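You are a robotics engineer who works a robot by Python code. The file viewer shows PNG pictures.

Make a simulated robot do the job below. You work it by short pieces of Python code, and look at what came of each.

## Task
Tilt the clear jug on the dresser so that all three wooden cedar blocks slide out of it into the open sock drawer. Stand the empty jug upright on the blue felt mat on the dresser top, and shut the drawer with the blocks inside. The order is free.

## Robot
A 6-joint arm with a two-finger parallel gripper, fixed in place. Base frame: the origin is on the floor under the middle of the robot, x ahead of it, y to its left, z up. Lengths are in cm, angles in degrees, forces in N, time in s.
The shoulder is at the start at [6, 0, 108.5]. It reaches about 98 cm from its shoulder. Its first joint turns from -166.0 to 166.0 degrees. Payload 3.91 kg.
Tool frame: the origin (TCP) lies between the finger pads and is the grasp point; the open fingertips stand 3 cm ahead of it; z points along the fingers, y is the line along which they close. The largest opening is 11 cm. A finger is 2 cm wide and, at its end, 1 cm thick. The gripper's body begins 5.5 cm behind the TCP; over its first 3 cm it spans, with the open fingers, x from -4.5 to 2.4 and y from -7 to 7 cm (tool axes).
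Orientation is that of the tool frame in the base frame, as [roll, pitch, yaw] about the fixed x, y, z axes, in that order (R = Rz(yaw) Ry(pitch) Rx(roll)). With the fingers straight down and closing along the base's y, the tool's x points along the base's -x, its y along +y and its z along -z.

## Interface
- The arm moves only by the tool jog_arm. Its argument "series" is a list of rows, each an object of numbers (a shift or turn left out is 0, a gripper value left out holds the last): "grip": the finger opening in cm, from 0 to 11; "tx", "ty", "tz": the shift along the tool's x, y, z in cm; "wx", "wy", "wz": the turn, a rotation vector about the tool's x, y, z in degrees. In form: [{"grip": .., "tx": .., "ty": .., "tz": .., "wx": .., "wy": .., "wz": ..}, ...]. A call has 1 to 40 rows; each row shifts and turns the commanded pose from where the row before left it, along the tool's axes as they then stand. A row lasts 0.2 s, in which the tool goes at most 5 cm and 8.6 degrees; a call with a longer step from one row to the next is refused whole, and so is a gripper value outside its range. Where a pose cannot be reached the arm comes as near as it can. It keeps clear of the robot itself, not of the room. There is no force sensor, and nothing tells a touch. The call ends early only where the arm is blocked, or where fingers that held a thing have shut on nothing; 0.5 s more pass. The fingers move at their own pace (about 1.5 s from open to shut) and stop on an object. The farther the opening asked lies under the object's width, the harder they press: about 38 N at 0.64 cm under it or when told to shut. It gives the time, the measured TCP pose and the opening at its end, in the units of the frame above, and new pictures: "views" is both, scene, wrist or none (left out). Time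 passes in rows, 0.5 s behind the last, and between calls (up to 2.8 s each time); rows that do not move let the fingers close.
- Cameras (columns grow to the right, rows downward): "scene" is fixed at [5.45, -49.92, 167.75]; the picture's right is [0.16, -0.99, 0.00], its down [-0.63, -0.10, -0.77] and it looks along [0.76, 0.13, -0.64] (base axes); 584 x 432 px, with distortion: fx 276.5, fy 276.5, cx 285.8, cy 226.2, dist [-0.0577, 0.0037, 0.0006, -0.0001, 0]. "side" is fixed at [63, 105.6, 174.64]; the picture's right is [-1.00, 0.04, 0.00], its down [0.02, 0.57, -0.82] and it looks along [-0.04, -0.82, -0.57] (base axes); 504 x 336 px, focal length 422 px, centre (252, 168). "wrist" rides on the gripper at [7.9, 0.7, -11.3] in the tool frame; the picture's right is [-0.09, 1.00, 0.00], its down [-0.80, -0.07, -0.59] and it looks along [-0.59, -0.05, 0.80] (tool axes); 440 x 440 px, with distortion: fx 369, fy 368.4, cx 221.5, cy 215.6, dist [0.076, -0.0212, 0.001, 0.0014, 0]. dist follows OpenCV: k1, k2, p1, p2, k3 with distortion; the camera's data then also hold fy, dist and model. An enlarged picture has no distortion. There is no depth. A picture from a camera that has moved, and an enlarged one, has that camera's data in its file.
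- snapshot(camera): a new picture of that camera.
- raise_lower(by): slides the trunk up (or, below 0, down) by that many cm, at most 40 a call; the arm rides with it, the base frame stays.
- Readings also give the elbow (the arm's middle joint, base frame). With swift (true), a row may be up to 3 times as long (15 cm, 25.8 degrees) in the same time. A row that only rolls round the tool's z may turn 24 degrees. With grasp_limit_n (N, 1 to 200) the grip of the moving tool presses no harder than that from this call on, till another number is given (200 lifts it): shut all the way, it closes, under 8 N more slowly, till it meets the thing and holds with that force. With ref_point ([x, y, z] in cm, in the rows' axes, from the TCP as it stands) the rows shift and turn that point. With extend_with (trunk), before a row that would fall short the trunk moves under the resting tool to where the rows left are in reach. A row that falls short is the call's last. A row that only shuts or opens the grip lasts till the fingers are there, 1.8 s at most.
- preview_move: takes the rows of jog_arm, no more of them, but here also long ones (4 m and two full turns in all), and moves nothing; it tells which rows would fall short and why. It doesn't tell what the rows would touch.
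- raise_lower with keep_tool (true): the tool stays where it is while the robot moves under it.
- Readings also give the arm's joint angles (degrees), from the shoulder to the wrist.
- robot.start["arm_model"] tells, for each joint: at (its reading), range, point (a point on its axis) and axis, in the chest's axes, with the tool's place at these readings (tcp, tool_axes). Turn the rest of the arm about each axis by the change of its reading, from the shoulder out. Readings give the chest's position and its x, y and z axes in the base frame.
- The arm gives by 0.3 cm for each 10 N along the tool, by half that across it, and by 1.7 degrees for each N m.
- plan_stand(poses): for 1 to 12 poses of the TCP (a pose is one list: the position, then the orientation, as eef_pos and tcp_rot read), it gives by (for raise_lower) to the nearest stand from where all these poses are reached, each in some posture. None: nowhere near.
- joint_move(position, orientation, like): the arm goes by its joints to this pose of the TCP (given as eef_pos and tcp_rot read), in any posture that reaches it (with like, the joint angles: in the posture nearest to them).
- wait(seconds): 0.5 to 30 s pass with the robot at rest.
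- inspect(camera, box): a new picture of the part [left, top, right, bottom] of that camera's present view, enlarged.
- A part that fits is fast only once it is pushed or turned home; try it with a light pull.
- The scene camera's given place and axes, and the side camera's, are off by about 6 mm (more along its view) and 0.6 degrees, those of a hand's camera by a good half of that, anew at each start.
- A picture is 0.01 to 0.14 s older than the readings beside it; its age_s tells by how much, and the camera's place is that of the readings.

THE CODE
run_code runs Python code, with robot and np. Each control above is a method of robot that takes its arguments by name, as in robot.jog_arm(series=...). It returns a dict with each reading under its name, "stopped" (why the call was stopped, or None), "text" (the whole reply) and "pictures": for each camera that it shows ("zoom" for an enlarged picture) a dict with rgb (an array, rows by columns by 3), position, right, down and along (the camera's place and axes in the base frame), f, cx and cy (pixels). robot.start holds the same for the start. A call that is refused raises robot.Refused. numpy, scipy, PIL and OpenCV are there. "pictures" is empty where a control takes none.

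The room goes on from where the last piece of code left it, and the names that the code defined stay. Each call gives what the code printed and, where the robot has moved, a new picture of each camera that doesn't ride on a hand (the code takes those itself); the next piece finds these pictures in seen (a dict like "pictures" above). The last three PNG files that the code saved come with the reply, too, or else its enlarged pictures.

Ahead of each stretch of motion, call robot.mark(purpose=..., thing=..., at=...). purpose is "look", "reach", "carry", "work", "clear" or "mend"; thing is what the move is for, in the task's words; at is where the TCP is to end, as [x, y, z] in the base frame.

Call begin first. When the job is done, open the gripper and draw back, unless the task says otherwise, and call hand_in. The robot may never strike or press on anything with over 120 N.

Request:
begin()

```text
The code runs in /workdir/runs/start0.
t: 0.0
eef_pos: [48.16, 25.4, 118.12]
tcp_rot: [180.0, 0.0, -179.9]
opening: 10.99
joint angles: [-30.8, 13.2, 0.0, 94.9, 0.0, 71.8, 30.8]
elbow: [16.98, 6.46, 146.58]
trunk travel left (down, up): [-51.0, 10.0]
chest position: [0.04, 0.03, 108.5]
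chest axes: [[1.0, 0.0003, -0.0001], [-0.0003, 1.0, -0.0001], [0.0001, 0.0001, 1.0]]
at 0 s; pictures: scene, side
```

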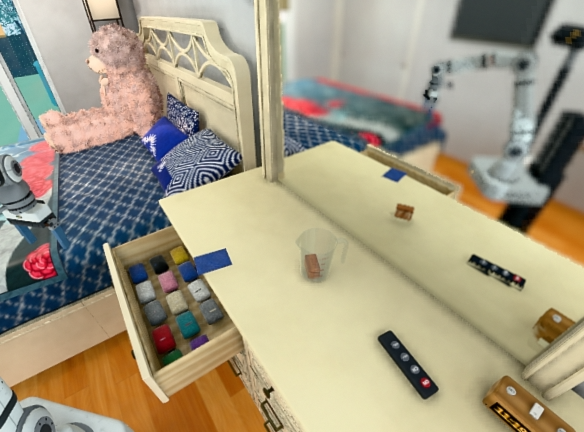

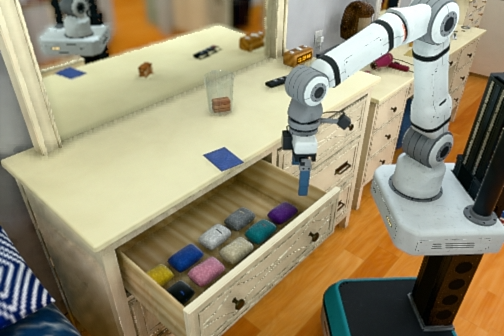

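```python
print(robot.start.keys())
print(robot.start['text'])
print(robot.start['arm_model'])
for k,v in robot.start['pictures'].items():
    print(k,{a:b for a,b in v.items() if a!='rgb'})
a=robot.inspect(camera='scene',box=[280,215,360,295])
b=robot.inspect(camera='side',box=[190,60,250,120])
c=robot.inspect(camera='scene',box=[90,200,290,420])
for r in (a,b,c):
    print(r['text']); print({a:(b if a!='rgb' else b.shape) for a,b in r['pictures']['zoom'].items()})
```

```text
dict_keys(['stopped', 'text', 't', 'eef_pos', 'tcp_rot', 'opening', 'joint angles', 'elbow', 'trunk travel left (down, up)', 'chest position', 'chest axes', 'pictures', 'arm_model'])
t: 0.0
eef_pos: [48.16, 25.4, 118.12]
tcp_rot: [180.0, 0.0, -179.9]
opening: 10.99
joint angles: [-30.8, 13.2, 0.0, 94.9, 0.0, 71.8, 30.8]
elbow: [16.98, 6.46, 146.58]
trunk travel left (down, up): [-51.0, 10.0]
chest position: [0.04, 0.03, 108.5]
chest axes: [[1.0, 0.0003, -0.0001], [-0.0003, 1.0, -0.0001], [0.0001, 0.0001, 1.0]]
{'at': [-30.84, 13.23, 0.0, 94.91, 0.03, 71.83, 30.77], 'range': [[-164.0, 164.0], [-84.0, 118.0], [0.0, 0.0], [2.0, 147.0], [-164.0, 164.0], [-115.0, 115.0], [-172.0, 172.0]], 'point': [[5.99, 0.0, -15.98], [5.99, -0.01, 0.02], [8.35, 1.4, 11.7], [17.01, 6.57, 38.09], [27.68, 12.94, 38.0], [48.21, 25.2, 30.17], [48.21, 25.21, 23.17]], 'axis': [[0.0001, 0.0001, -1.0], [-0.5126, 0.8586, 0.0], [0.0, 0.0, 0.0], [-0.5126, 0.8586, 0.0], [0.816, 0.4872, -0.3112], [-0.5125, 0.8587, 0.0004], [0.0004, 0.0007, -1.0]], 'slides': [False, False, False, False, False, False, False], 'tcp': [48.21, 25.22, 9.67], 'tool_axes': [[-1.0, -0.0011, -0.0004], [-0.0011, 1.0, 0.0007], [0.0004, 0.0007, -1.0]]}
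scene {'position': array([  5.45, -49.92, 167.75]), 'right': array([ 0.1639, -0.9865,  0.    ]), 'down': array([-0.631 , -0.1049, -0.7687]), 'along': array([ 0.7583,  0.126 , -0.6396]), 'f': 276.5, 'cx': 285.8, 'cy': 226.2, 'fy': 276.5, 'dist': array([-0.0577,  0.0037,  0.0006, -0.0001,  0.    ]), 'model': 'radial', 'age_s': 0.123}
wrist {'position': array([ 40.42,  25.85, 129.45]), 'right': array([ 8.590e-02,  9.963e-01, -2.000e-04]), 'down': array([ 0.8013, -0.069 ,  0.5943]), 'along': array([ 0.5921, -0.0512, -0.8042]), 'f': 369.0, 'cx': 221.5, 'cy': 215.6, 'fy': 368.4, 'dist': array([ 0.076 , -0.0212,  0.001 ,  0.0014,  0.    ]), 'model': 'radial', 'age_s': 0.094}
side {'position': array([ 63.  , 105.6 , 174.64]), 'right': array([-0.9991,  0.043 ,  0.    ]), 'down': array([ 0.0245,  0.5686, -0.8222]), 'along': array([-0.0354, -0.8215, -0.5691]), 'f': 422.0, 'cx': 252.0, 'cy': 168.0, 'age_s': 0.109}
5.42 times; it has an f, cx and cy of its own
{'position': array([  5.45, -49.92, 167.75]), 'right': array([ 0.1639, -0.9865,  0.    ]), 'down': array([-0.631 , -0.1049, -0.7687]), 'along': array([ 0.7583,  0.126 , -0.6396]), 'f': 1499.0, 'cx': 104.9, 'cy': 60.8, 'age_s': 0.123, 'rgb': (436, 584, 3)}
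5.60 times; it has an f, cx and cy of its own
{'position': array([ 63.  , 105.6 , 174.64]), 'right': array([-0.9991,  0.043 ,  0.    ]), 'down': array([ 0.0245,  0.5686, -0.8222]), 'along': array([-0.0354, -0.8215, -0.5691]), 'f': 2363.0, 'cx': 431.2, 'cy': 604.8, 'age_s': 0.109, 'rgb': (336, 504, 3)}
1.87 times; it has an f, cx and cy of its own
{'position': array([  5.45, -49.92, 167.75]), 'right': array([ 0.1639, -0.9865,  0.    ]), 'down': array([-0.631 , -0.1049, -0.7687]), 'along': array([ 0.7583,  0.126 , -0.6396]), 'f': 518.2, 'cx': 482.7, 'cy': 50.8, 'age_s': 0.123, 'rgb': (436, 584, 3)}
at 0 s; pictures: 002_zoom.png, 003_zoom.png, 004_zoom.png
```

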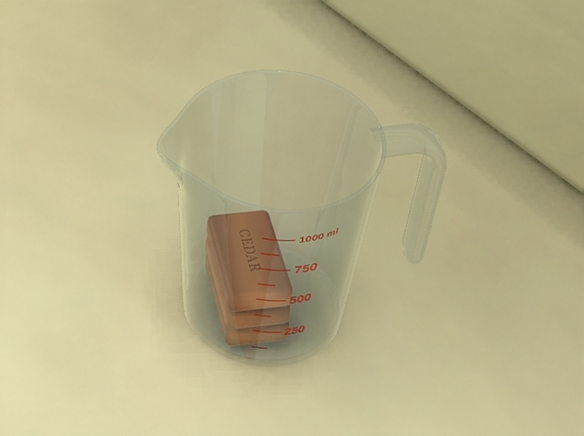

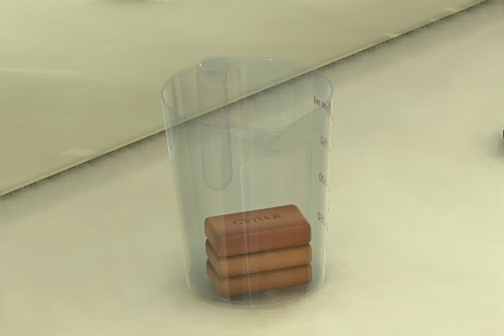

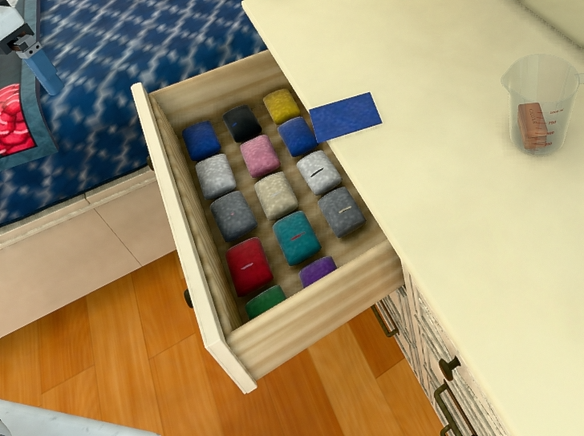

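```python
import cv2
from PIL import Image
from scipy.spatial.transform import Rotation as Rot
np.set_printoptions(precision=2,suppress=True)
def ray(p,u,v):
    if p.get('dist') is not None:
        K=np.array([[p['f'],0,p['cx']],[0,p.get('fy',p['f']),p['cy']],[0,0,1]])
        x,y=cv2.undistortPoints(np.array([[[u,v]]],float),K,np.array(p['dist'],float))[0,0]
    else:
        x,y=(u-p['cx'])/p['f'],(v-p['cy'])/p['f']
    d=x*p['right']+y*p['down']+p['along']
    return np.array(p['position'],float),d/np.linalg.norm(d)
def tri(*obs):
    A=np.zeros((3,3));b=np.zeros(3);rs=[ray(*o) for o in obs]
    for o,d in rs:
        M=np.eye(3)-np.outer(d,d);A+=M;b+=M@o
    X=np.linalg.solve(A,b)
    return X,[float(np.linalg.norm(np.cross(X-o,d))) for o,d in rs]
def onz(p,u,v,z):
    o,d=ray(p,u,v);return o+d*(z-o[2])/d[2]
def proj(p,X):
    X=np.atleast_2d(X)-p['position']
    c=np.stack([X@p['right'],X@p['down'],X@p['along']],1)
    if p.get('dist') is not None:
        K=np.array([[p['f'],0,p['cx']],[0,p.get('fy',p['f']),p['cy']],[0,0,1]])
        return cv2.projectPoints(c,np.zeros(3),np.zeros(3),K,np.array(p['dist'],float))[0][:,0]
    return np.stack([p['cx']+p['f']*c[:,0]/c[:,2],p['cy']+p['f']*c[:,1]/c[:,2]],1)
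def zoom(cam,box):
    return robot.inspect(camera=cam,box=box)['pictures']['zoom']
def save(p,name,s=2,pts=None):
    im=cv2.resize(np.ascontiguousarray(p['rgb']),None,fx=s,fy=s,interpolation=cv2.INTER_CUBIC)
    if pts is not None:
        for q in proj(p,pts):
            cv2.circle(im,(int((q[0]+.5)*s),int((q[1]+.5)*s)),1,(255,0,0),-1)
    Image.fromarray(im).save(name)
jS=a['pictures']['zoom'];jD=b['pictures']['zoom'];dS=c['pictures']['zoom']
S0=robot.start['pictures']['scene'];D0=robot.start['pictures']['side'];W0=robot.start['pictures']['wrist']
mS=zoom('scene',[170,225,260,295]);mD=zoom('side',[185,130,265,190])
save(mS,'mS.png',1);save(mD,'mD.png',1);save(W0,'W0.png',2)
```

```text
at 0 s; pictures: mS.png, mD.png, W0.png
```

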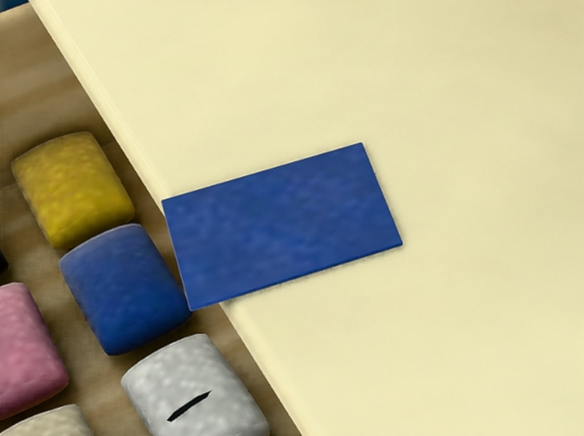

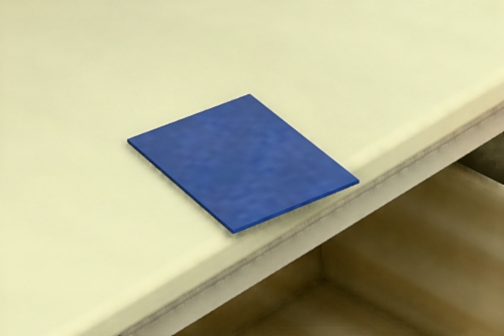

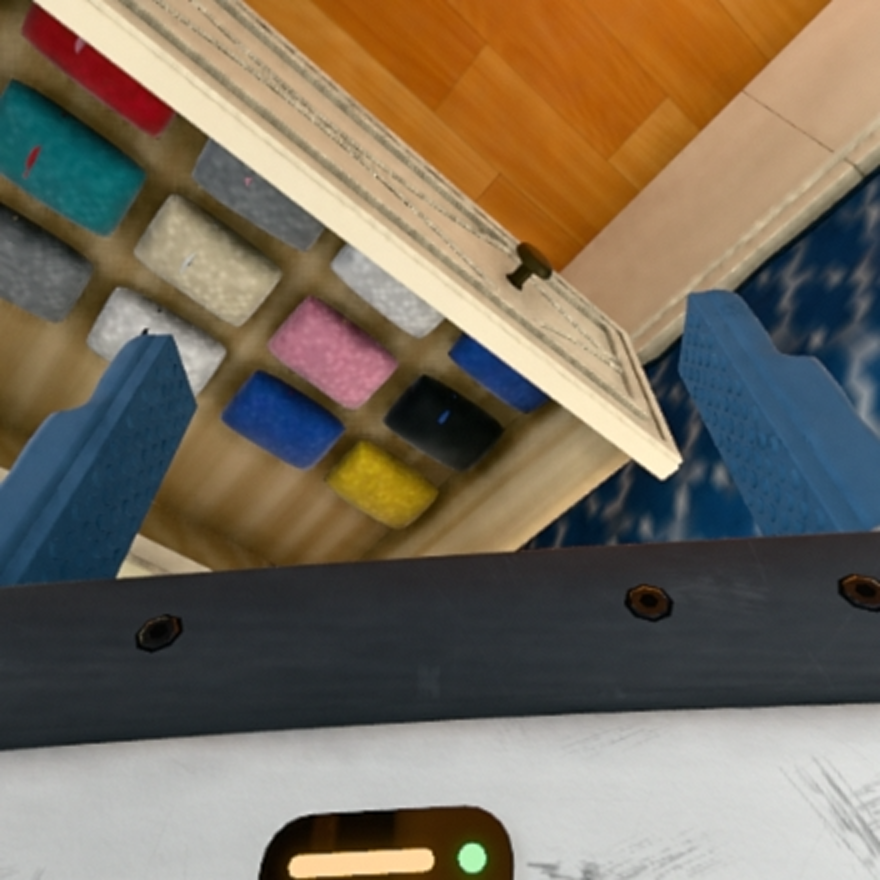

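```python
dD=zoom('side',[90,150,360,336]);save(dD,'dD.png',2);save(dS,'dS.png',2);save(S0,'S0.png',2)
```

```text
at 0 s; pictures: dD.png, dS.png, S0.png
```

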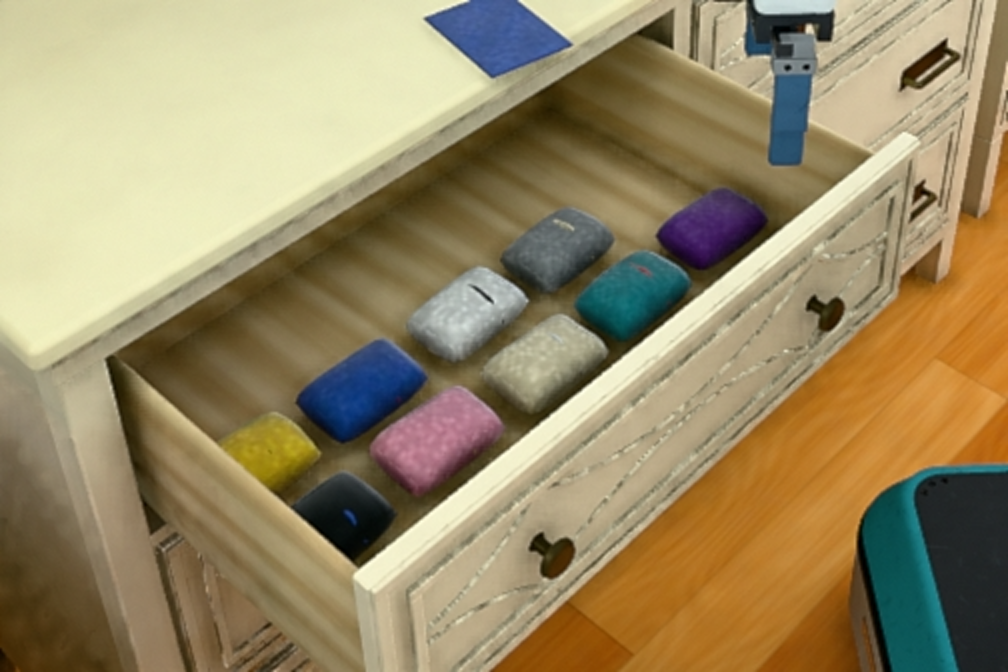

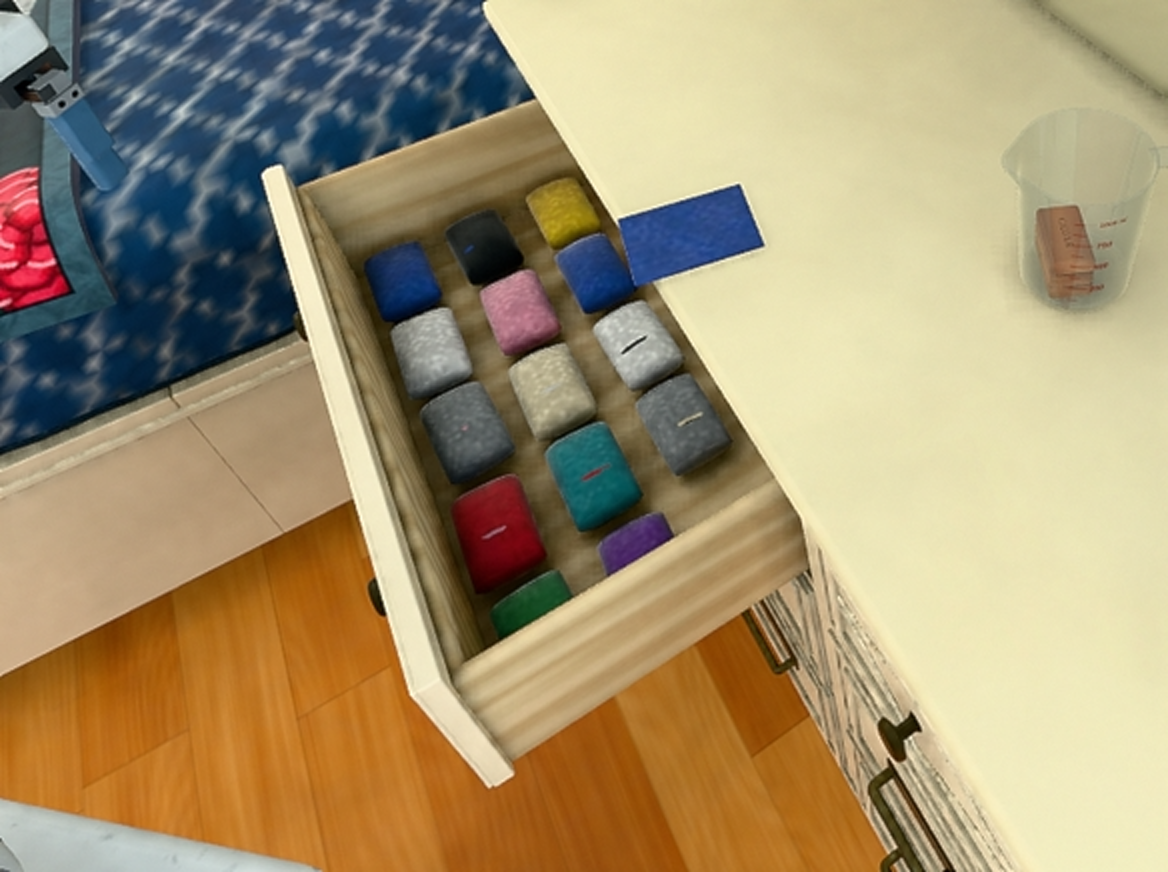

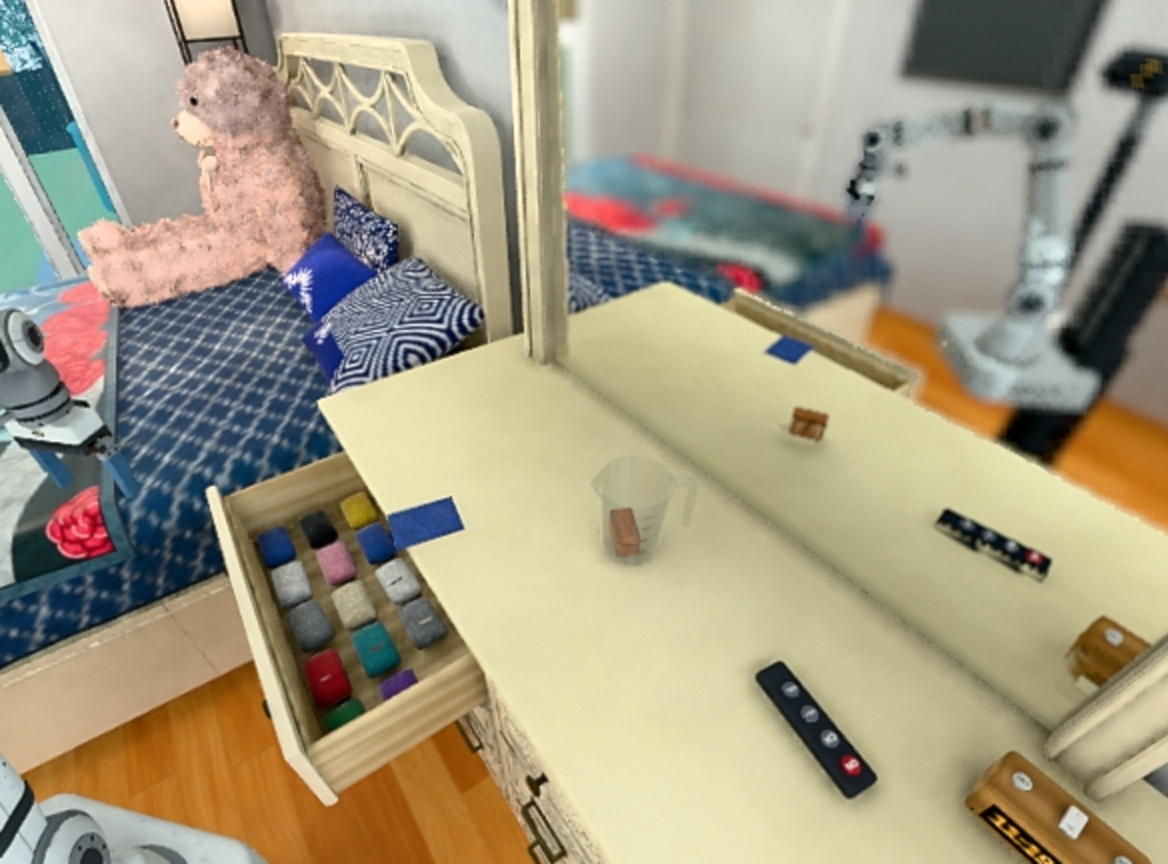

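```python
P={}
P['matA']=tri((mS,162,201),(mD,233,231))
P['matB']=tri((mS,362,143),(mD,127,140))
P['matC']=tri((mS,402,242),(mD,249,94))
P['matD']=tri((mS,190,308),(mD,359,180))
P['frontFarOut']=tri((dS,262/2,174/2),(dD,370/2,586/2))
P['frontFarIn']=tri((dS,280/2,166/2),(dD,355/2,573/2))
P['frontFarIn3']=tri((dS,280/2,166/2),(dD,355/2,573/2),(W0,662/2,478/2))
P['frontNearOut']=tri((dS,412/2,695/2),(dD,920/2,141/2))
P['frontNearIn']=tri((dS,441/2,680/2),(dD,905/2,133/2))
P['topcorner']=tri((dS,484/2,4/2),(dD,32/2,364/2))
P['knobFar']=tri((dD,558/2,557/2),(W0,535/2,260/2))
P['knobNear']=tri((dD,830/2,314/2),(dS,377/2,596/2))
P['white']=tri((dD,482/2,293/2),(dS,634/2,345/2))
P['grey']=tri((dD,563/2,224/2),(dS,690/2,420/2))
P['teal']=tri((dD,641/2,270/2),(dS,594/2,473/2))
P['teal3']=tri((dD,641/2,270/2),(dS,594/2,473/2),(W0,33/2,160/2))
P['black']=tri((dD,350/2,517/2),(dS,469/2,249/2))
P['black3']=tri((dD,350/2,517/2),(dS,469/2,249/2),(W0,444/2,417/2))
P['cedar']=tri((jS,250,250),(jD,257,221))
P['spout']=tri((jS,158,148),(jD,272,134))
P['htop']=tri((jS,428,137),(jD,215,62))
P['hend']=tri((jS,413,260),(jD,218,188))
for k,v in P.items():print(k,v[0],np.round(v[1],2))
j1=zoom('scene',[290,222,354,286]);j2=zoom('side',[195,64,245,120])
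def enh(p,name,s=2,pts=None):
    im=p['rgb'].astype(float);m=cv2.GaussianBlur(im,(0,0),25);im=np.clip(128+(cv2.GaussianBlur(im,(0,0),.7)-m)*4,0,255).astype(np.uint8)
    save(dict(p,rgb=im),name,s,pts)
enh(j1,'j1.png');enh(j2,'j2.png',3)
```

```text
matA [67.86 -6.11 96.14] [0.18 0.18]
matB [ 74.44 -15.96  96.14] [0.23 0.23]
matC [ 67.07 -20.86  96.22] [0.22 0.22]
matD [ 60.48 -11.    96.21] [0.16 0.16]
frontFarOut [75.43 41.05 87.76] [0.35 0.35]
frontFarIn [76.69 39.88 87.79] [0.17 0.17]
frontFarIn3 [76.73 39.41 87.67] [0.52 0.27 0.6 ]
frontNearOut [28.4  -6.03 87.78] [0.03 0.03]
frontNearIn [29.6  -7.46 87.7 ] [0.07 0.07]
topcorner [100.49  26.3   94.95] [0.09 0.09]
knobFar [63.33 30.84 77.25] [0.24 0.24]
knobNear [38.02  6.65 78.19] [0.16 0.16]
white [69.63 -2.15 73.7 ] [0.2 0.2]
grey [ 61.62 -11.77  73.77] [0.25 0.25]
teal [54.24 -4.6  73.84] [0.19 0.19]
teal3 [54.29 -4.74 73.97] [0.16 0.32 0.3 ]
black [79.9  23.55 73.47] [0.14 0.14]
black3 [79.87 23.11 73.5 ] [0.34 0.43 0.59]
cedar [ 68.55 -48.44 101.24] [0.3 0.3]
spout [ 67.06 -42.84 110.22] [0.33 0.33]
htop [ 71.43 -57.94 109.34] [0.3 0.3]
hend [ 71.63 -58.48  99.09] [0.47 0.47]
at 0 s; pictures: j1.png, j2.png
```

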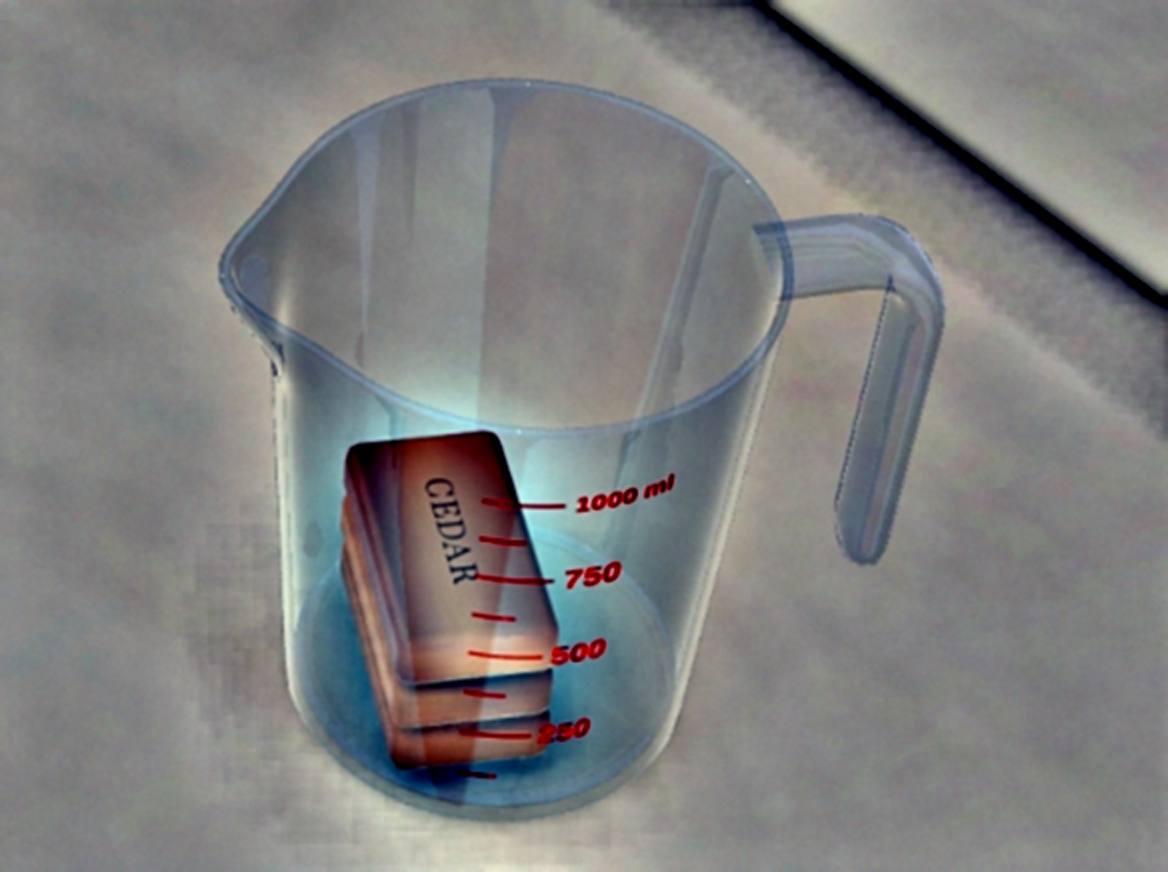

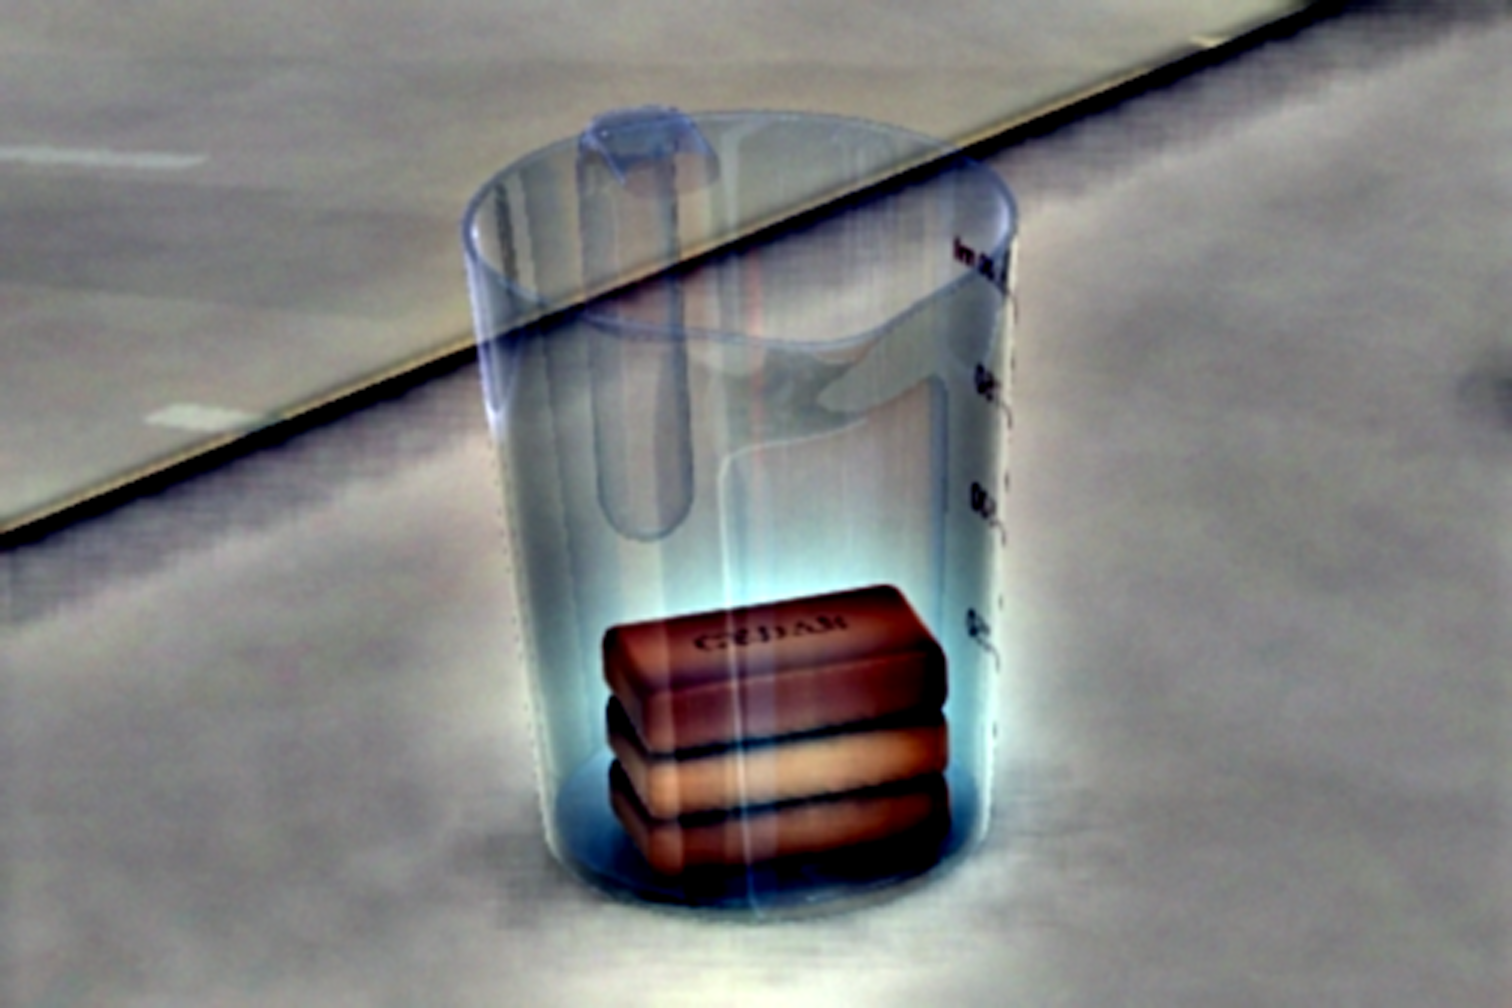

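```python
from scipy.optimize import least_squares
def px(l,s):return [((u+.5)/s-.5,(v+.5)/s-.5) for u,v in l]
rim1=px([(500,78),(600,90),(700,135),(760,188),(793,275),(770,345),(700,402),(620,428),(540,433),(450,420),(400,95),(340,128)],2)
rim2=px([(462,230),(480,185),(540,143),(750,111),(850,120),(940,146),(1000,185),(1017,220),(1000,258),(490,280),(560,314)],3)
bas1=px([(293,700),(330,762),(400,805),(490,822),(580,808),(650,765),(676,720)],2)
bas2=px([(548,845),(580,885),(660,911),(770,918),(880,903),(950,872),(985,832)],3)
def fit(obs,x0,zfix=None):
    def r(x):
        z=x[3] if zfix is None else zfix
        return [np.linalg.norm(onz(p,u,v,z)[:2]-x[:2])-x[2] for p,l in obs for u,v in l]
    s=least_squares(r,x0);return s.x,np.abs(s.fun).max()
print(fit([(j1,rim1),(j2,rim2)],[69,-49,5.5,110]))
print(fit([(j1,bas1),(j2,bas2)],[69,-49,5,96]))
for z in (109.5,110,110.5,111):print(z,fit([(j1,rim1)],[69,-49,5.5],z),fit([(j2,rim2)],[69,-49,5.5],z))
for z in (95.5,96):print(z,fit([(j1,bas1)],[69,-49,5.5],z),fit([(j2,bas2)],[69,-49,5.5],z))
print('spout',tri((j1,220/2,270/2),(j2,830/3,349/3)))
print('hroot',tri((j1,780/2,262/2),(j2,668/3,180/3)))
print('hend',tri((j1,860/2,556/2),(j2,648/3,533/3)))
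print('hcorner',tri((j1,915/2,250/2),(j2,635/3,113/3)))
# mirror base line, dresser front edge
for u,v in [(560,365),(760,520),(1045,725)]:print('mirror',onz(S0,u/2,v/2,95.9))
for u,v in [(318,402),(440,605),(520,740),(590,860)]:print('edge',onz(S0,u/2,v/2,95.5))
for u,v in [(757,675),(780,660),(877,778),(850,797)]:print('remote',onz(S0,u/2,v/2,97))
for u,v in [(965,800),(1010,752),(1140,860)]:print('clock',onz(S0,u/2,v/2,101))
print('drawer near side top',onz(dS,455/2,672/2,86),onz(dS,775/2,482/2,86),onz(dD,868/2,153/2,86),onz(dD,640/2,35/2,86))
print('drawer far side top',onz(dS,300/2,188/2,86),onz(dS,535/2,101/2,86),onz(dD,352/2,570/2,86),onz(dD,110/2,357/2,86))
save(D0,'D0.png',3)
```

```text
(array([ 68.73, -49.82,   5.94, 110.6 ]), np.float64(0.9415845254040089))
(array([ 68.84, -49.43,   5.42,  96.84]), np.float64(0.574816861317851))
109.5 (array([ 69.44, -49.47,   5.95]), np.float64(0.0814294564469984)) (array([ 69.33, -52.85,   6.16]), np.float64(0.22552841246575994))
110 (array([ 68.89, -49.48,   5.9 ]), np.float64(0.08073049096372831)) (array([ 69.28, -51.63,   6.12]), np.float64(0.223797367353467))
110.5 (array([ 68.34, -49.48,   5.85]), np.float64(0.0800315247912664)) (array([ 69.23, -50.42,   6.07]), np.float64(0.22206612639616452))
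111 (array([ 67.79, -49.48,   5.8 ]), np.float64(0.07933255754253477)) (array([ 69.18, -49.2 ,   6.02]), np.float64(0.22033517753814102))
95.5 (array([ 69.08, -49.35,   4.99]), np.float64(0.059195840321108584)) (array([ 69.24, -51.74,   5.14]), np.float64(0.11168848784530105))
96 (array([ 68.64, -49.35,   4.95]), np.float64(0.05878617914687023)) (array([ 69.2 , -50.74,   5.11]), np.float64(0.11098284958483262))
spout (array([ 66.87, -42.78, 110.49]), [0.29032291370894536, 0.2903229137089442])
hroot (array([ 70.67, -55.28, 109.17]), [0.29923201722710446, 0.29923201722710085])
hend (array([ 71.6 , -58.46,  99.08]), [0.46933834405714725, 0.4693383440571753])
hcorner (array([ 71.42, -58.33, 109.44]), [0.3991081598822886, 0.399108159882286])
mirror [124.03 -27.26  95.9 ]
mirror [ 77.56 -71.99  95.9 ]
mirror [  45.28 -106.9    95.9 ]
edge [99.56 25.56 95.5 ]
edge [ 51.49 -21.69  95.5 ]
edge [ 33.75 -38.58  95.5 ]
edge [ 22.21 -49.2   95.5 ]
remote [ 46.71 -68.68  97.  ]
remote [ 49.47 -72.06  97.  ]
remote [ 35.18 -82.09  97.  ]
remote [ 32.57 -78.42  97.  ]
clock [ 32.32 -89.71 101.  ]
clock [ 38.49 -97.01 101.  ]
clock [  28.11 -107.05  101.  ]
drawer near side top [30.86 -7.29 86.  ] [ 49.49 -26.09  86.  ] [33.01 -6.7  86.  ] [ 53.21 -27.72  86.  ]
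drawer far side top [75.21 37.28 86.  ] [93.78 18.6  86.  ] [77.36 38.16 86.  ] [98.56 16.98 86.  ]
at 0 s; pictures: D0.png
```

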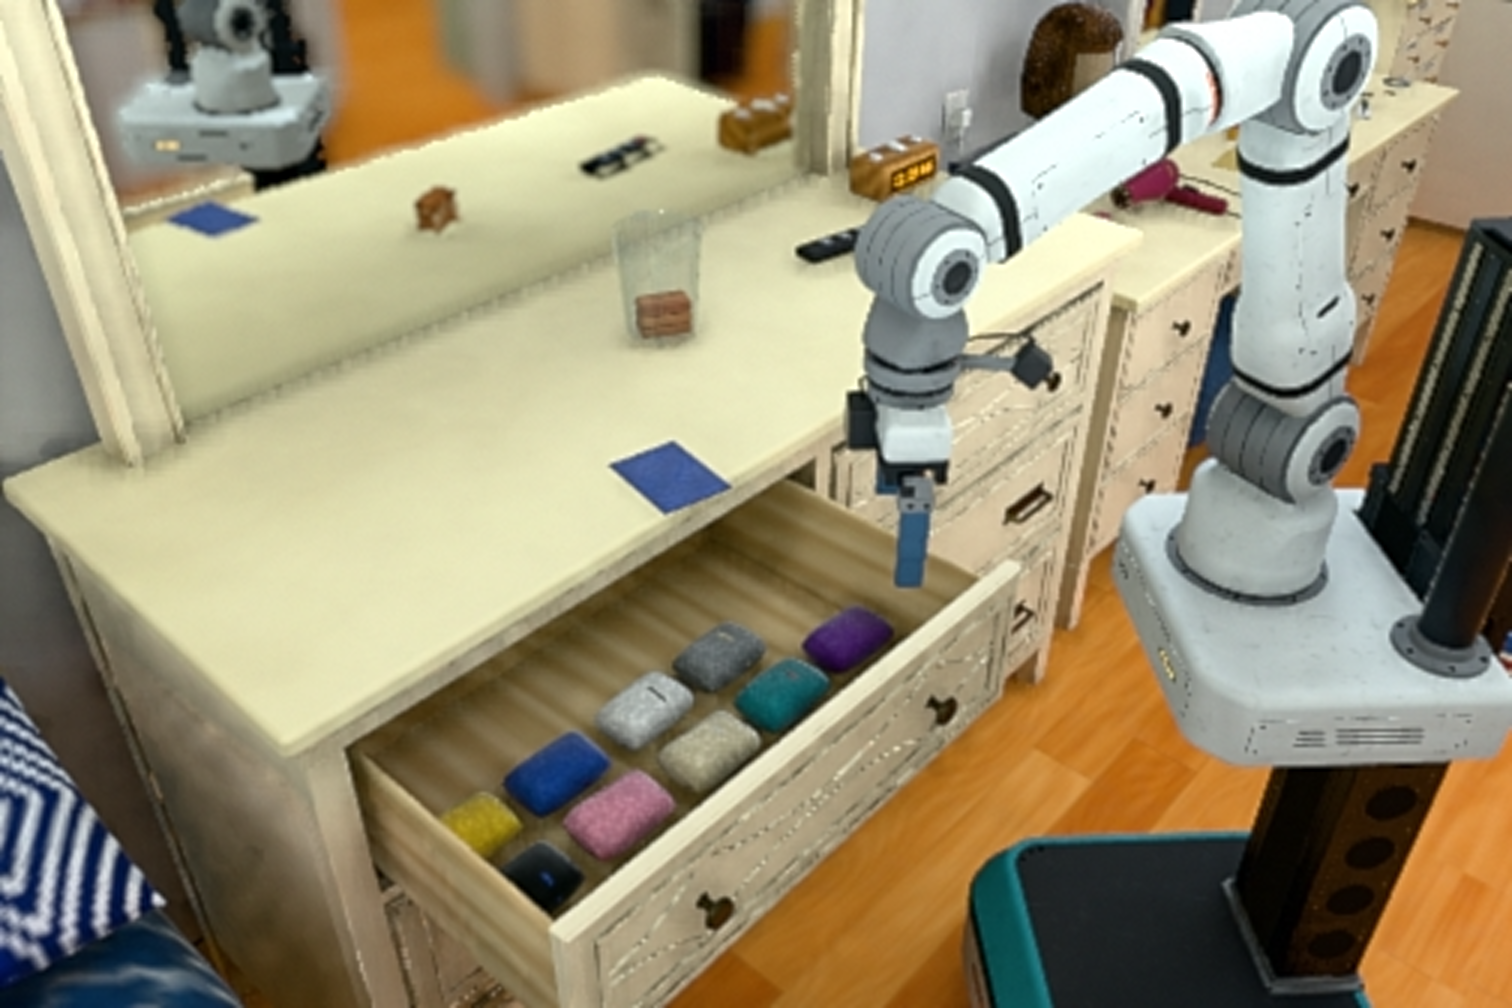

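```python
g1=zoom('side',[260,100,360,200]);g2=zoom('scene',[0,180,80,260]);g3=zoom('side',[260,55,370,165])
save(g1,'g1.png',2);save(g2,'g2.png',2);save(g3,'g3.png',2)
print(proj(g1,[[48.16,25.4+5.5,115.12],[48.16,25.4-5.5,115.12]])*2,proj(g2,[[48.16,25.4+5.5,115.12],[48.16,25.4-5.5,115.12]])*2)
```

```text
[[458.11 637.6 ]
 [415.66 452.8 ]] [[539.78 692.09]
 [898.18 738.93]]
at 0 s; pictures: g1.png, g2.png, g3.png
```

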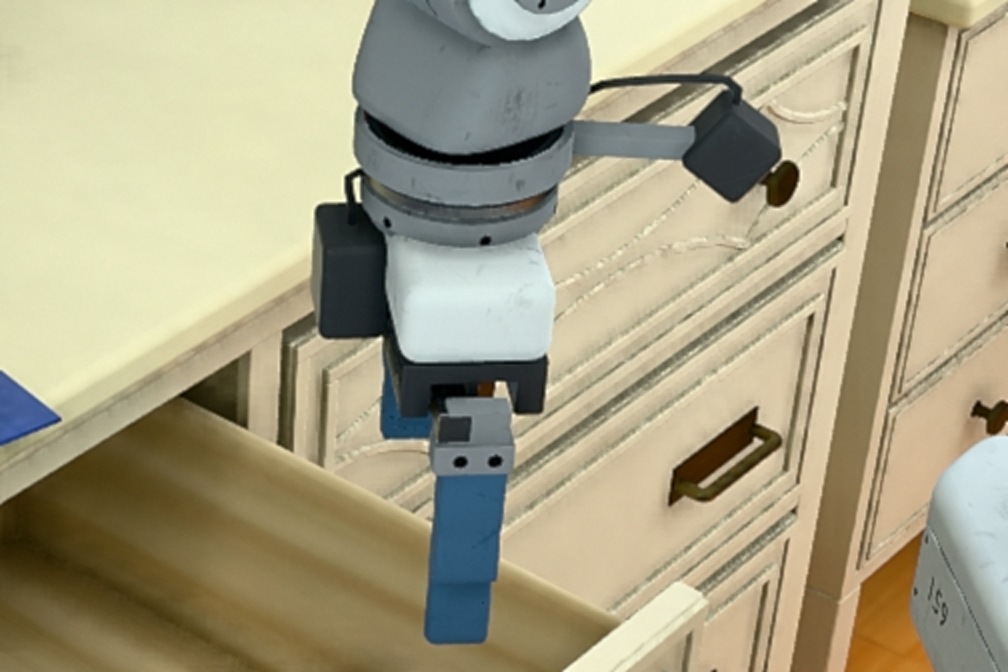

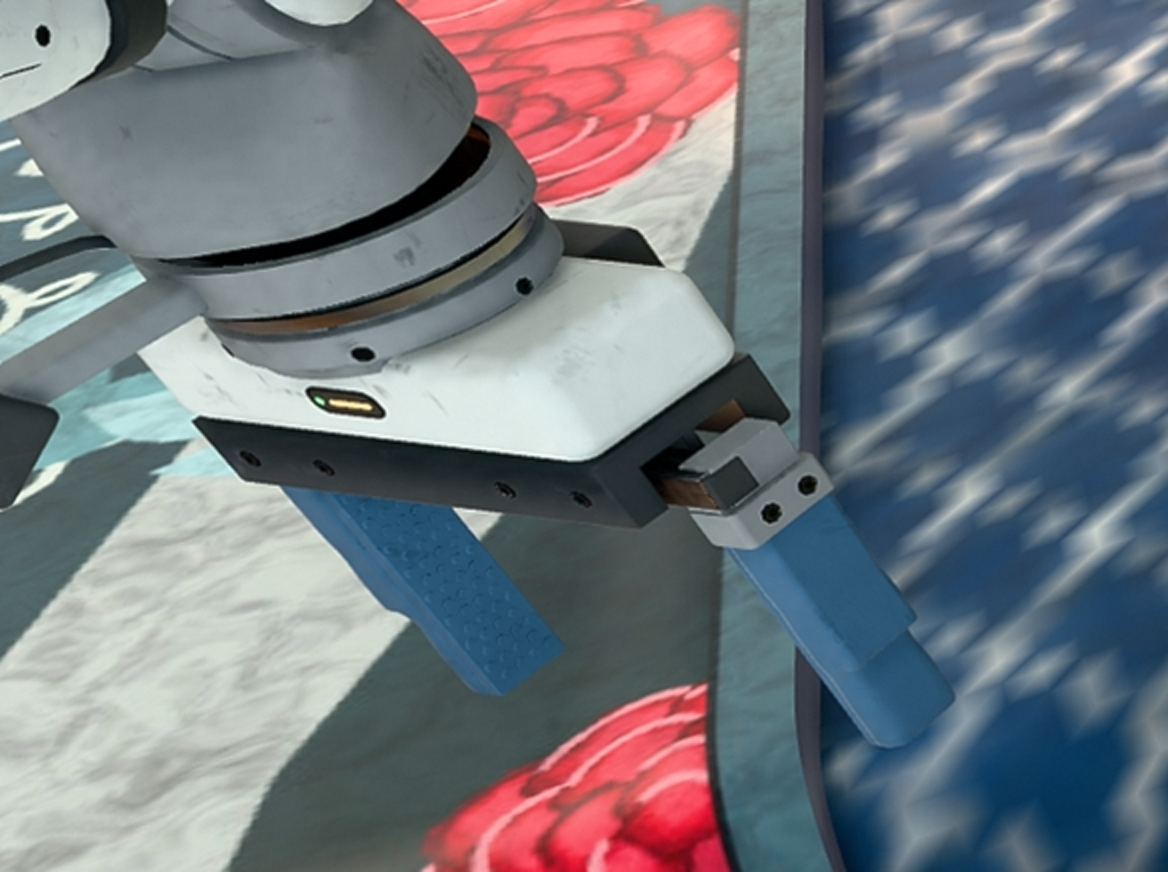

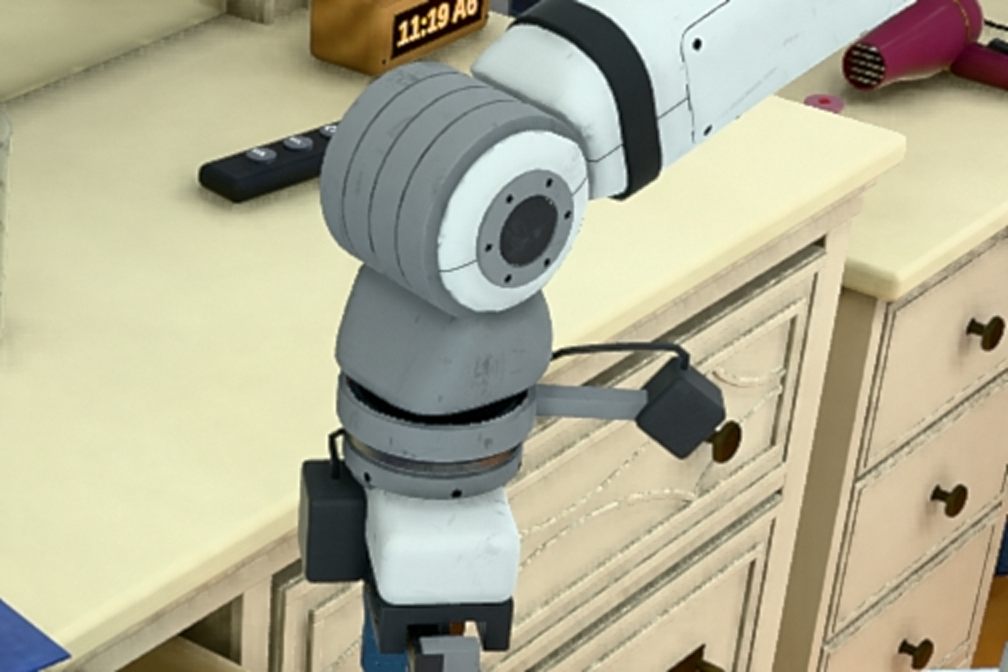

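```python
T0=np.array(robot.start['eef_pos'])
def t2(a,b):
    X,e=tri((g1,a[0]/2,a[1]/2),(g2,b[0]/2,b[1]/2));return X-T0,np.round(e,2)
def onplane(p,u,v,P0,N):
    o,d=ray(p,u,v);return o+d*((np.array(P0)-o)@N)/(d@N)
# scene view, on plane x=-2.2 (camera side of the body)
for q in [(641,527),(243,482),(592,462),(193,418)]:print('body',onplane(g2,q[0]/2,q[1]/2,T0+[-2.2,0,0],np.array([1,0,0]))-T0)
for q in [(500,694),(478,690),(405,612),(385,607),(285,490),(875,743),(905,743),(858,668),(758,550),(728,550)]:print('finger',onplane(g2,q[0]/2,q[1]/2,T0+[-1,0,0],np.array([1,0,0]))-T0)
for q in [(781,150),(735,202),(728,92),(682,155),(312,280),(590,90)]:print('cam',onplane(g1,q[0]/2,q[1]/2,T0+[0,.7,0],np.array([0,1,0]))-T0)
for q in [(321,190),(590,190),(430,62)]:print('wr',onplane(g3,q[0]/2,q[1]/2,T0,np.array([0,1,0]))-T0)

AM=robot.start['arm_model']
q0=np.array(AM['at']);PT=np.array(AM['point']);AX=np.array(AM['axis']);RG=np.array(AM['range'])
idx=[0,1,3,4,5,6]
def fk(q,h=108.5,full=False):
    R=np.eye(3);t=np.zeros(3);pts={}
    for i in idx:
        pts[i]=R@PT[i]+t+[0,0,h]
        Ri=Rot.from_rotvec(AX[i]/np.linalg.norm(AX[i])*np.radians(q[i]-q0[i])).as_matrix()
        t=t+R@(PT[i]-Ri@PT[i]);R=R@Ri
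    p=R@np.array(AM['tcp'])+t+[0,0,h];Rt=R@np.array(AM['tool_axes']).T
    return (p,Rt,pts) if full else (p,Rt)
def ik(p,R,qi,h=108.5):
    def r(x):
        q=np.zeros(7);q[idx]=x;a,B=fk(q,h)
        return np.r_[a-p,20*Rot.from_matrix(B@R.T).as_rotvec()]
    s=least_squares(r,np.array(qi)[idx],method='lm');q=np.zeros(7);q[idx]=s.x
    return q,np.linalg.norm(s.fun)
def Rhp(psi,pit):
    a,b=np.radians([psi,pit])
    z=np.array([np.cos(a)*np.cos(b),np.sin(a)*np.cos(b),-np.sin(b)]);y=np.array([-np.sin(a),np.cos(a),0])
    return np.stack([np.cross(y,z),y,z],1)
def rpy(R):return Rot.from_matrix(R).as_euler('xyz',degrees=True).tolist()
def Rof(e):return Rot.from_euler('xyz',e,degrees=True).as_matrix()
H=np.array([71.5,-58.4,105.0])
for pit in (15,20,25):
  for psi in (5,8,10,12,14):
    R=Rhp(psi,pit);p=H-1.5*R[:,2]
    q,e=ik(p,R,[54,70,0,40,90,65,-90])
    print(pit,psi,p,q,round(e,2),robot.plan_stand(poses=[p.tolist()+rpy(R)])['text'])
```

```text
body [-2.2  -6.09  6.3 ]
body [-2.2   5.14  6.18]
body [-2.2  -6.11  8.29]
body [-2.2   4.95  8.18]
finger [-1.    5.03 -2.05]
finger [-1.    5.68 -2.  ]
finger [-1.    5.88  0.75]
finger [-1.    6.41  0.85]
finger [-1.    6.37  4.79]
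finger [-1.   -6.28 -2.04]
finger [-1.   -7.26 -1.89]
finger [-1.   -7.52  0.82]
finger [-1.   -7.12  4.7 ]
finger [-1.   -6.19  4.57]
cam [-10.02   0.7   12.8 ]
cam [-8.77  0.7  10.92]
cam [-8.04  0.7  14.92]
cam [-6.83  0.7  12.69]
cam [4.91 0.7  8.32]
cam [-3.62  0.7  15.09]
wr [ 4.62  0.   21.15]
wr [-4.48  0.   20.98]
wr [ 1.25  0.   25.56]
15 5 [ 70.06 -58.53 105.39] [  53.64   68.81    0.     40.63   84.69   55.93 -103.58] 0.0 by: None
15 8 [ 70.07 -58.6  105.39] [  54.06   71.87    0.     34.31   81.83   59.55 -100.2 ] 0.0 by: None
15 10 [ 70.07 -58.65 105.39] [ 54.31  74.56   0.    28.72  79.86  62.16 -97.33] 0.0 by: None
15 12 [ 70.08 -58.7  105.39] [ 54.54  78.8    0.    19.93  77.44  65.21 -92.83] 0.0 by: None
15 14 [ 70.09 -58.75 105.39] [ 54.69  83.     0.    11.26  75.62  67.67 -88.67] 0.33 by: None
20 5 [ 70.1  -58.52 105.51] [ 53.27  68.53   0.    38.33  77.04  55.09 -97.03] 0.0 by: None
20 8 [ 70.1  -58.6  105.51] [ 53.68  71.81   0.    31.57  74.49  59.14 -93.98] 0.0 by: None
20 10 [ 70.11 -58.64 105.51] [ 53.92  74.9    0.    25.18  72.61  62.19 -91.07] 0.0 by: None
20 12 [ 70.12 -58.69 105.51] [ 54.14  81.63   0.    11.26  69.45  66.5  -84.32] 0.06 by: None
20 14 [ 70.13 -58.74 105.51] [ 54.27  81.68   0.    11.26  69.77  67.53 -85.22] 0.54 by: None
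25 5 [ 70.15 -58.52 105.63] [ 52.79  68.84   0.    34.93  68.93  55.27 -89.78] 0.0 by: None
25 8 [ 70.15 -58.59 105.63] [ 53.19  72.6    0.    27.2   66.69  59.85 -86.92] 0.0 by: None
25 10 [ 70.16 -58.64 105.63] [ 53.43  77.08   0.    17.95  64.57  63.84 -83.04] 0.0 by: None
25 12 [ 70.17 -58.68 105.63] [ 53.6   80.36   0.    11.26  63.55  66.58 -80.74] 0.36 by: None
25 14 [ 70.18 -58.73 105.63] [ 53.74  80.43   0.    11.26  63.99  67.56 -81.86] 0.81 by: None
at 0 s; pictures: scene, side
```

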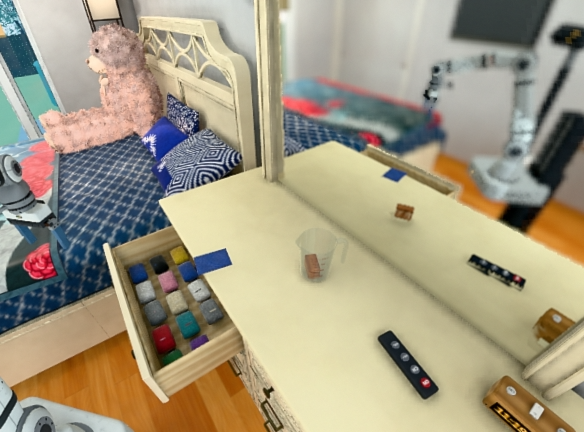

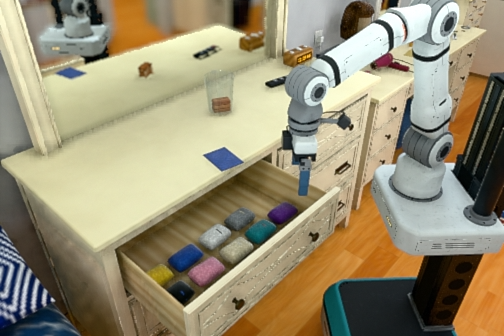

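```python
def rows_from(p,R,poses,grips=None):
    out=[]
    for i,(a,B) in enumerate(poses):
        t=R.T@(a-p);w=Rot.from_matrix(R.T@B).as_rotvec(degrees=True)
        r=dict(zip(['tx','ty','tz','wx','wy','wz'],map(float,np.r_[t,w])))
        if grips is not None and grips[i] is not None:r['grip']=float(grips[i])
        out.append(r);p,R=a,B
    return out
R0=Rof(robot.start['tcp_rot'])
for pit,psi in [(15,-20),(15,-10),(15,-5),(15,0),(15,5),(15,8),(15,10),(15,12)]:
    R=Rhp(psi,pit);p=H-1.5*R[:,2]
    q,e=ik(p,R,[54,70,0,40,90,65,-90])
    r=robot.preview_move(series=rows_from(T0,R0,[(np.array([60,-25,124.]),Rhp(0,55)),(p-8*R[:,2]+[0,0,5],R),(p,R)]))
    print(pit,psi,q,robot.plan_stand(poses=[p.tolist()+rpy(R)])['text'],'|',r['text'])
```

```text
15 -20 [  48.3    56.22    0.     66.67  118.11   31.27 -129.93] by: 0.0 | every row is in reach
15 -10 [  50.81   59.67    0.     59.54  101.71   40.14 -117.77] by: 0.0 | every row is in reach
15 -5 [  51.89   62.04    0.     54.65   95.28   45.08 -112.92] by: 0.0 | every row is in reach
15 0 [  52.83   64.98    0.     48.55   89.69   50.33 -108.35] by: 0.0 | every row is in reach
15 5 [  53.64   68.81    0.     40.63   84.69   55.93 -103.58] by: None | every row is in reach
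15 8 [  54.06   71.87    0.     34.31   81.83   59.55 -100.2 ] by: None | every row is in reach
15 10 [ 54.31  74.56   0.    28.72  79.86  62.16 -97.33] by: None | every row is in reach
15 12 [ 54.54  78.8    0.    19.93  77.44  65.21 -92.83] by: None | every row is in reach
at 0 s; pictures: scene, side
```

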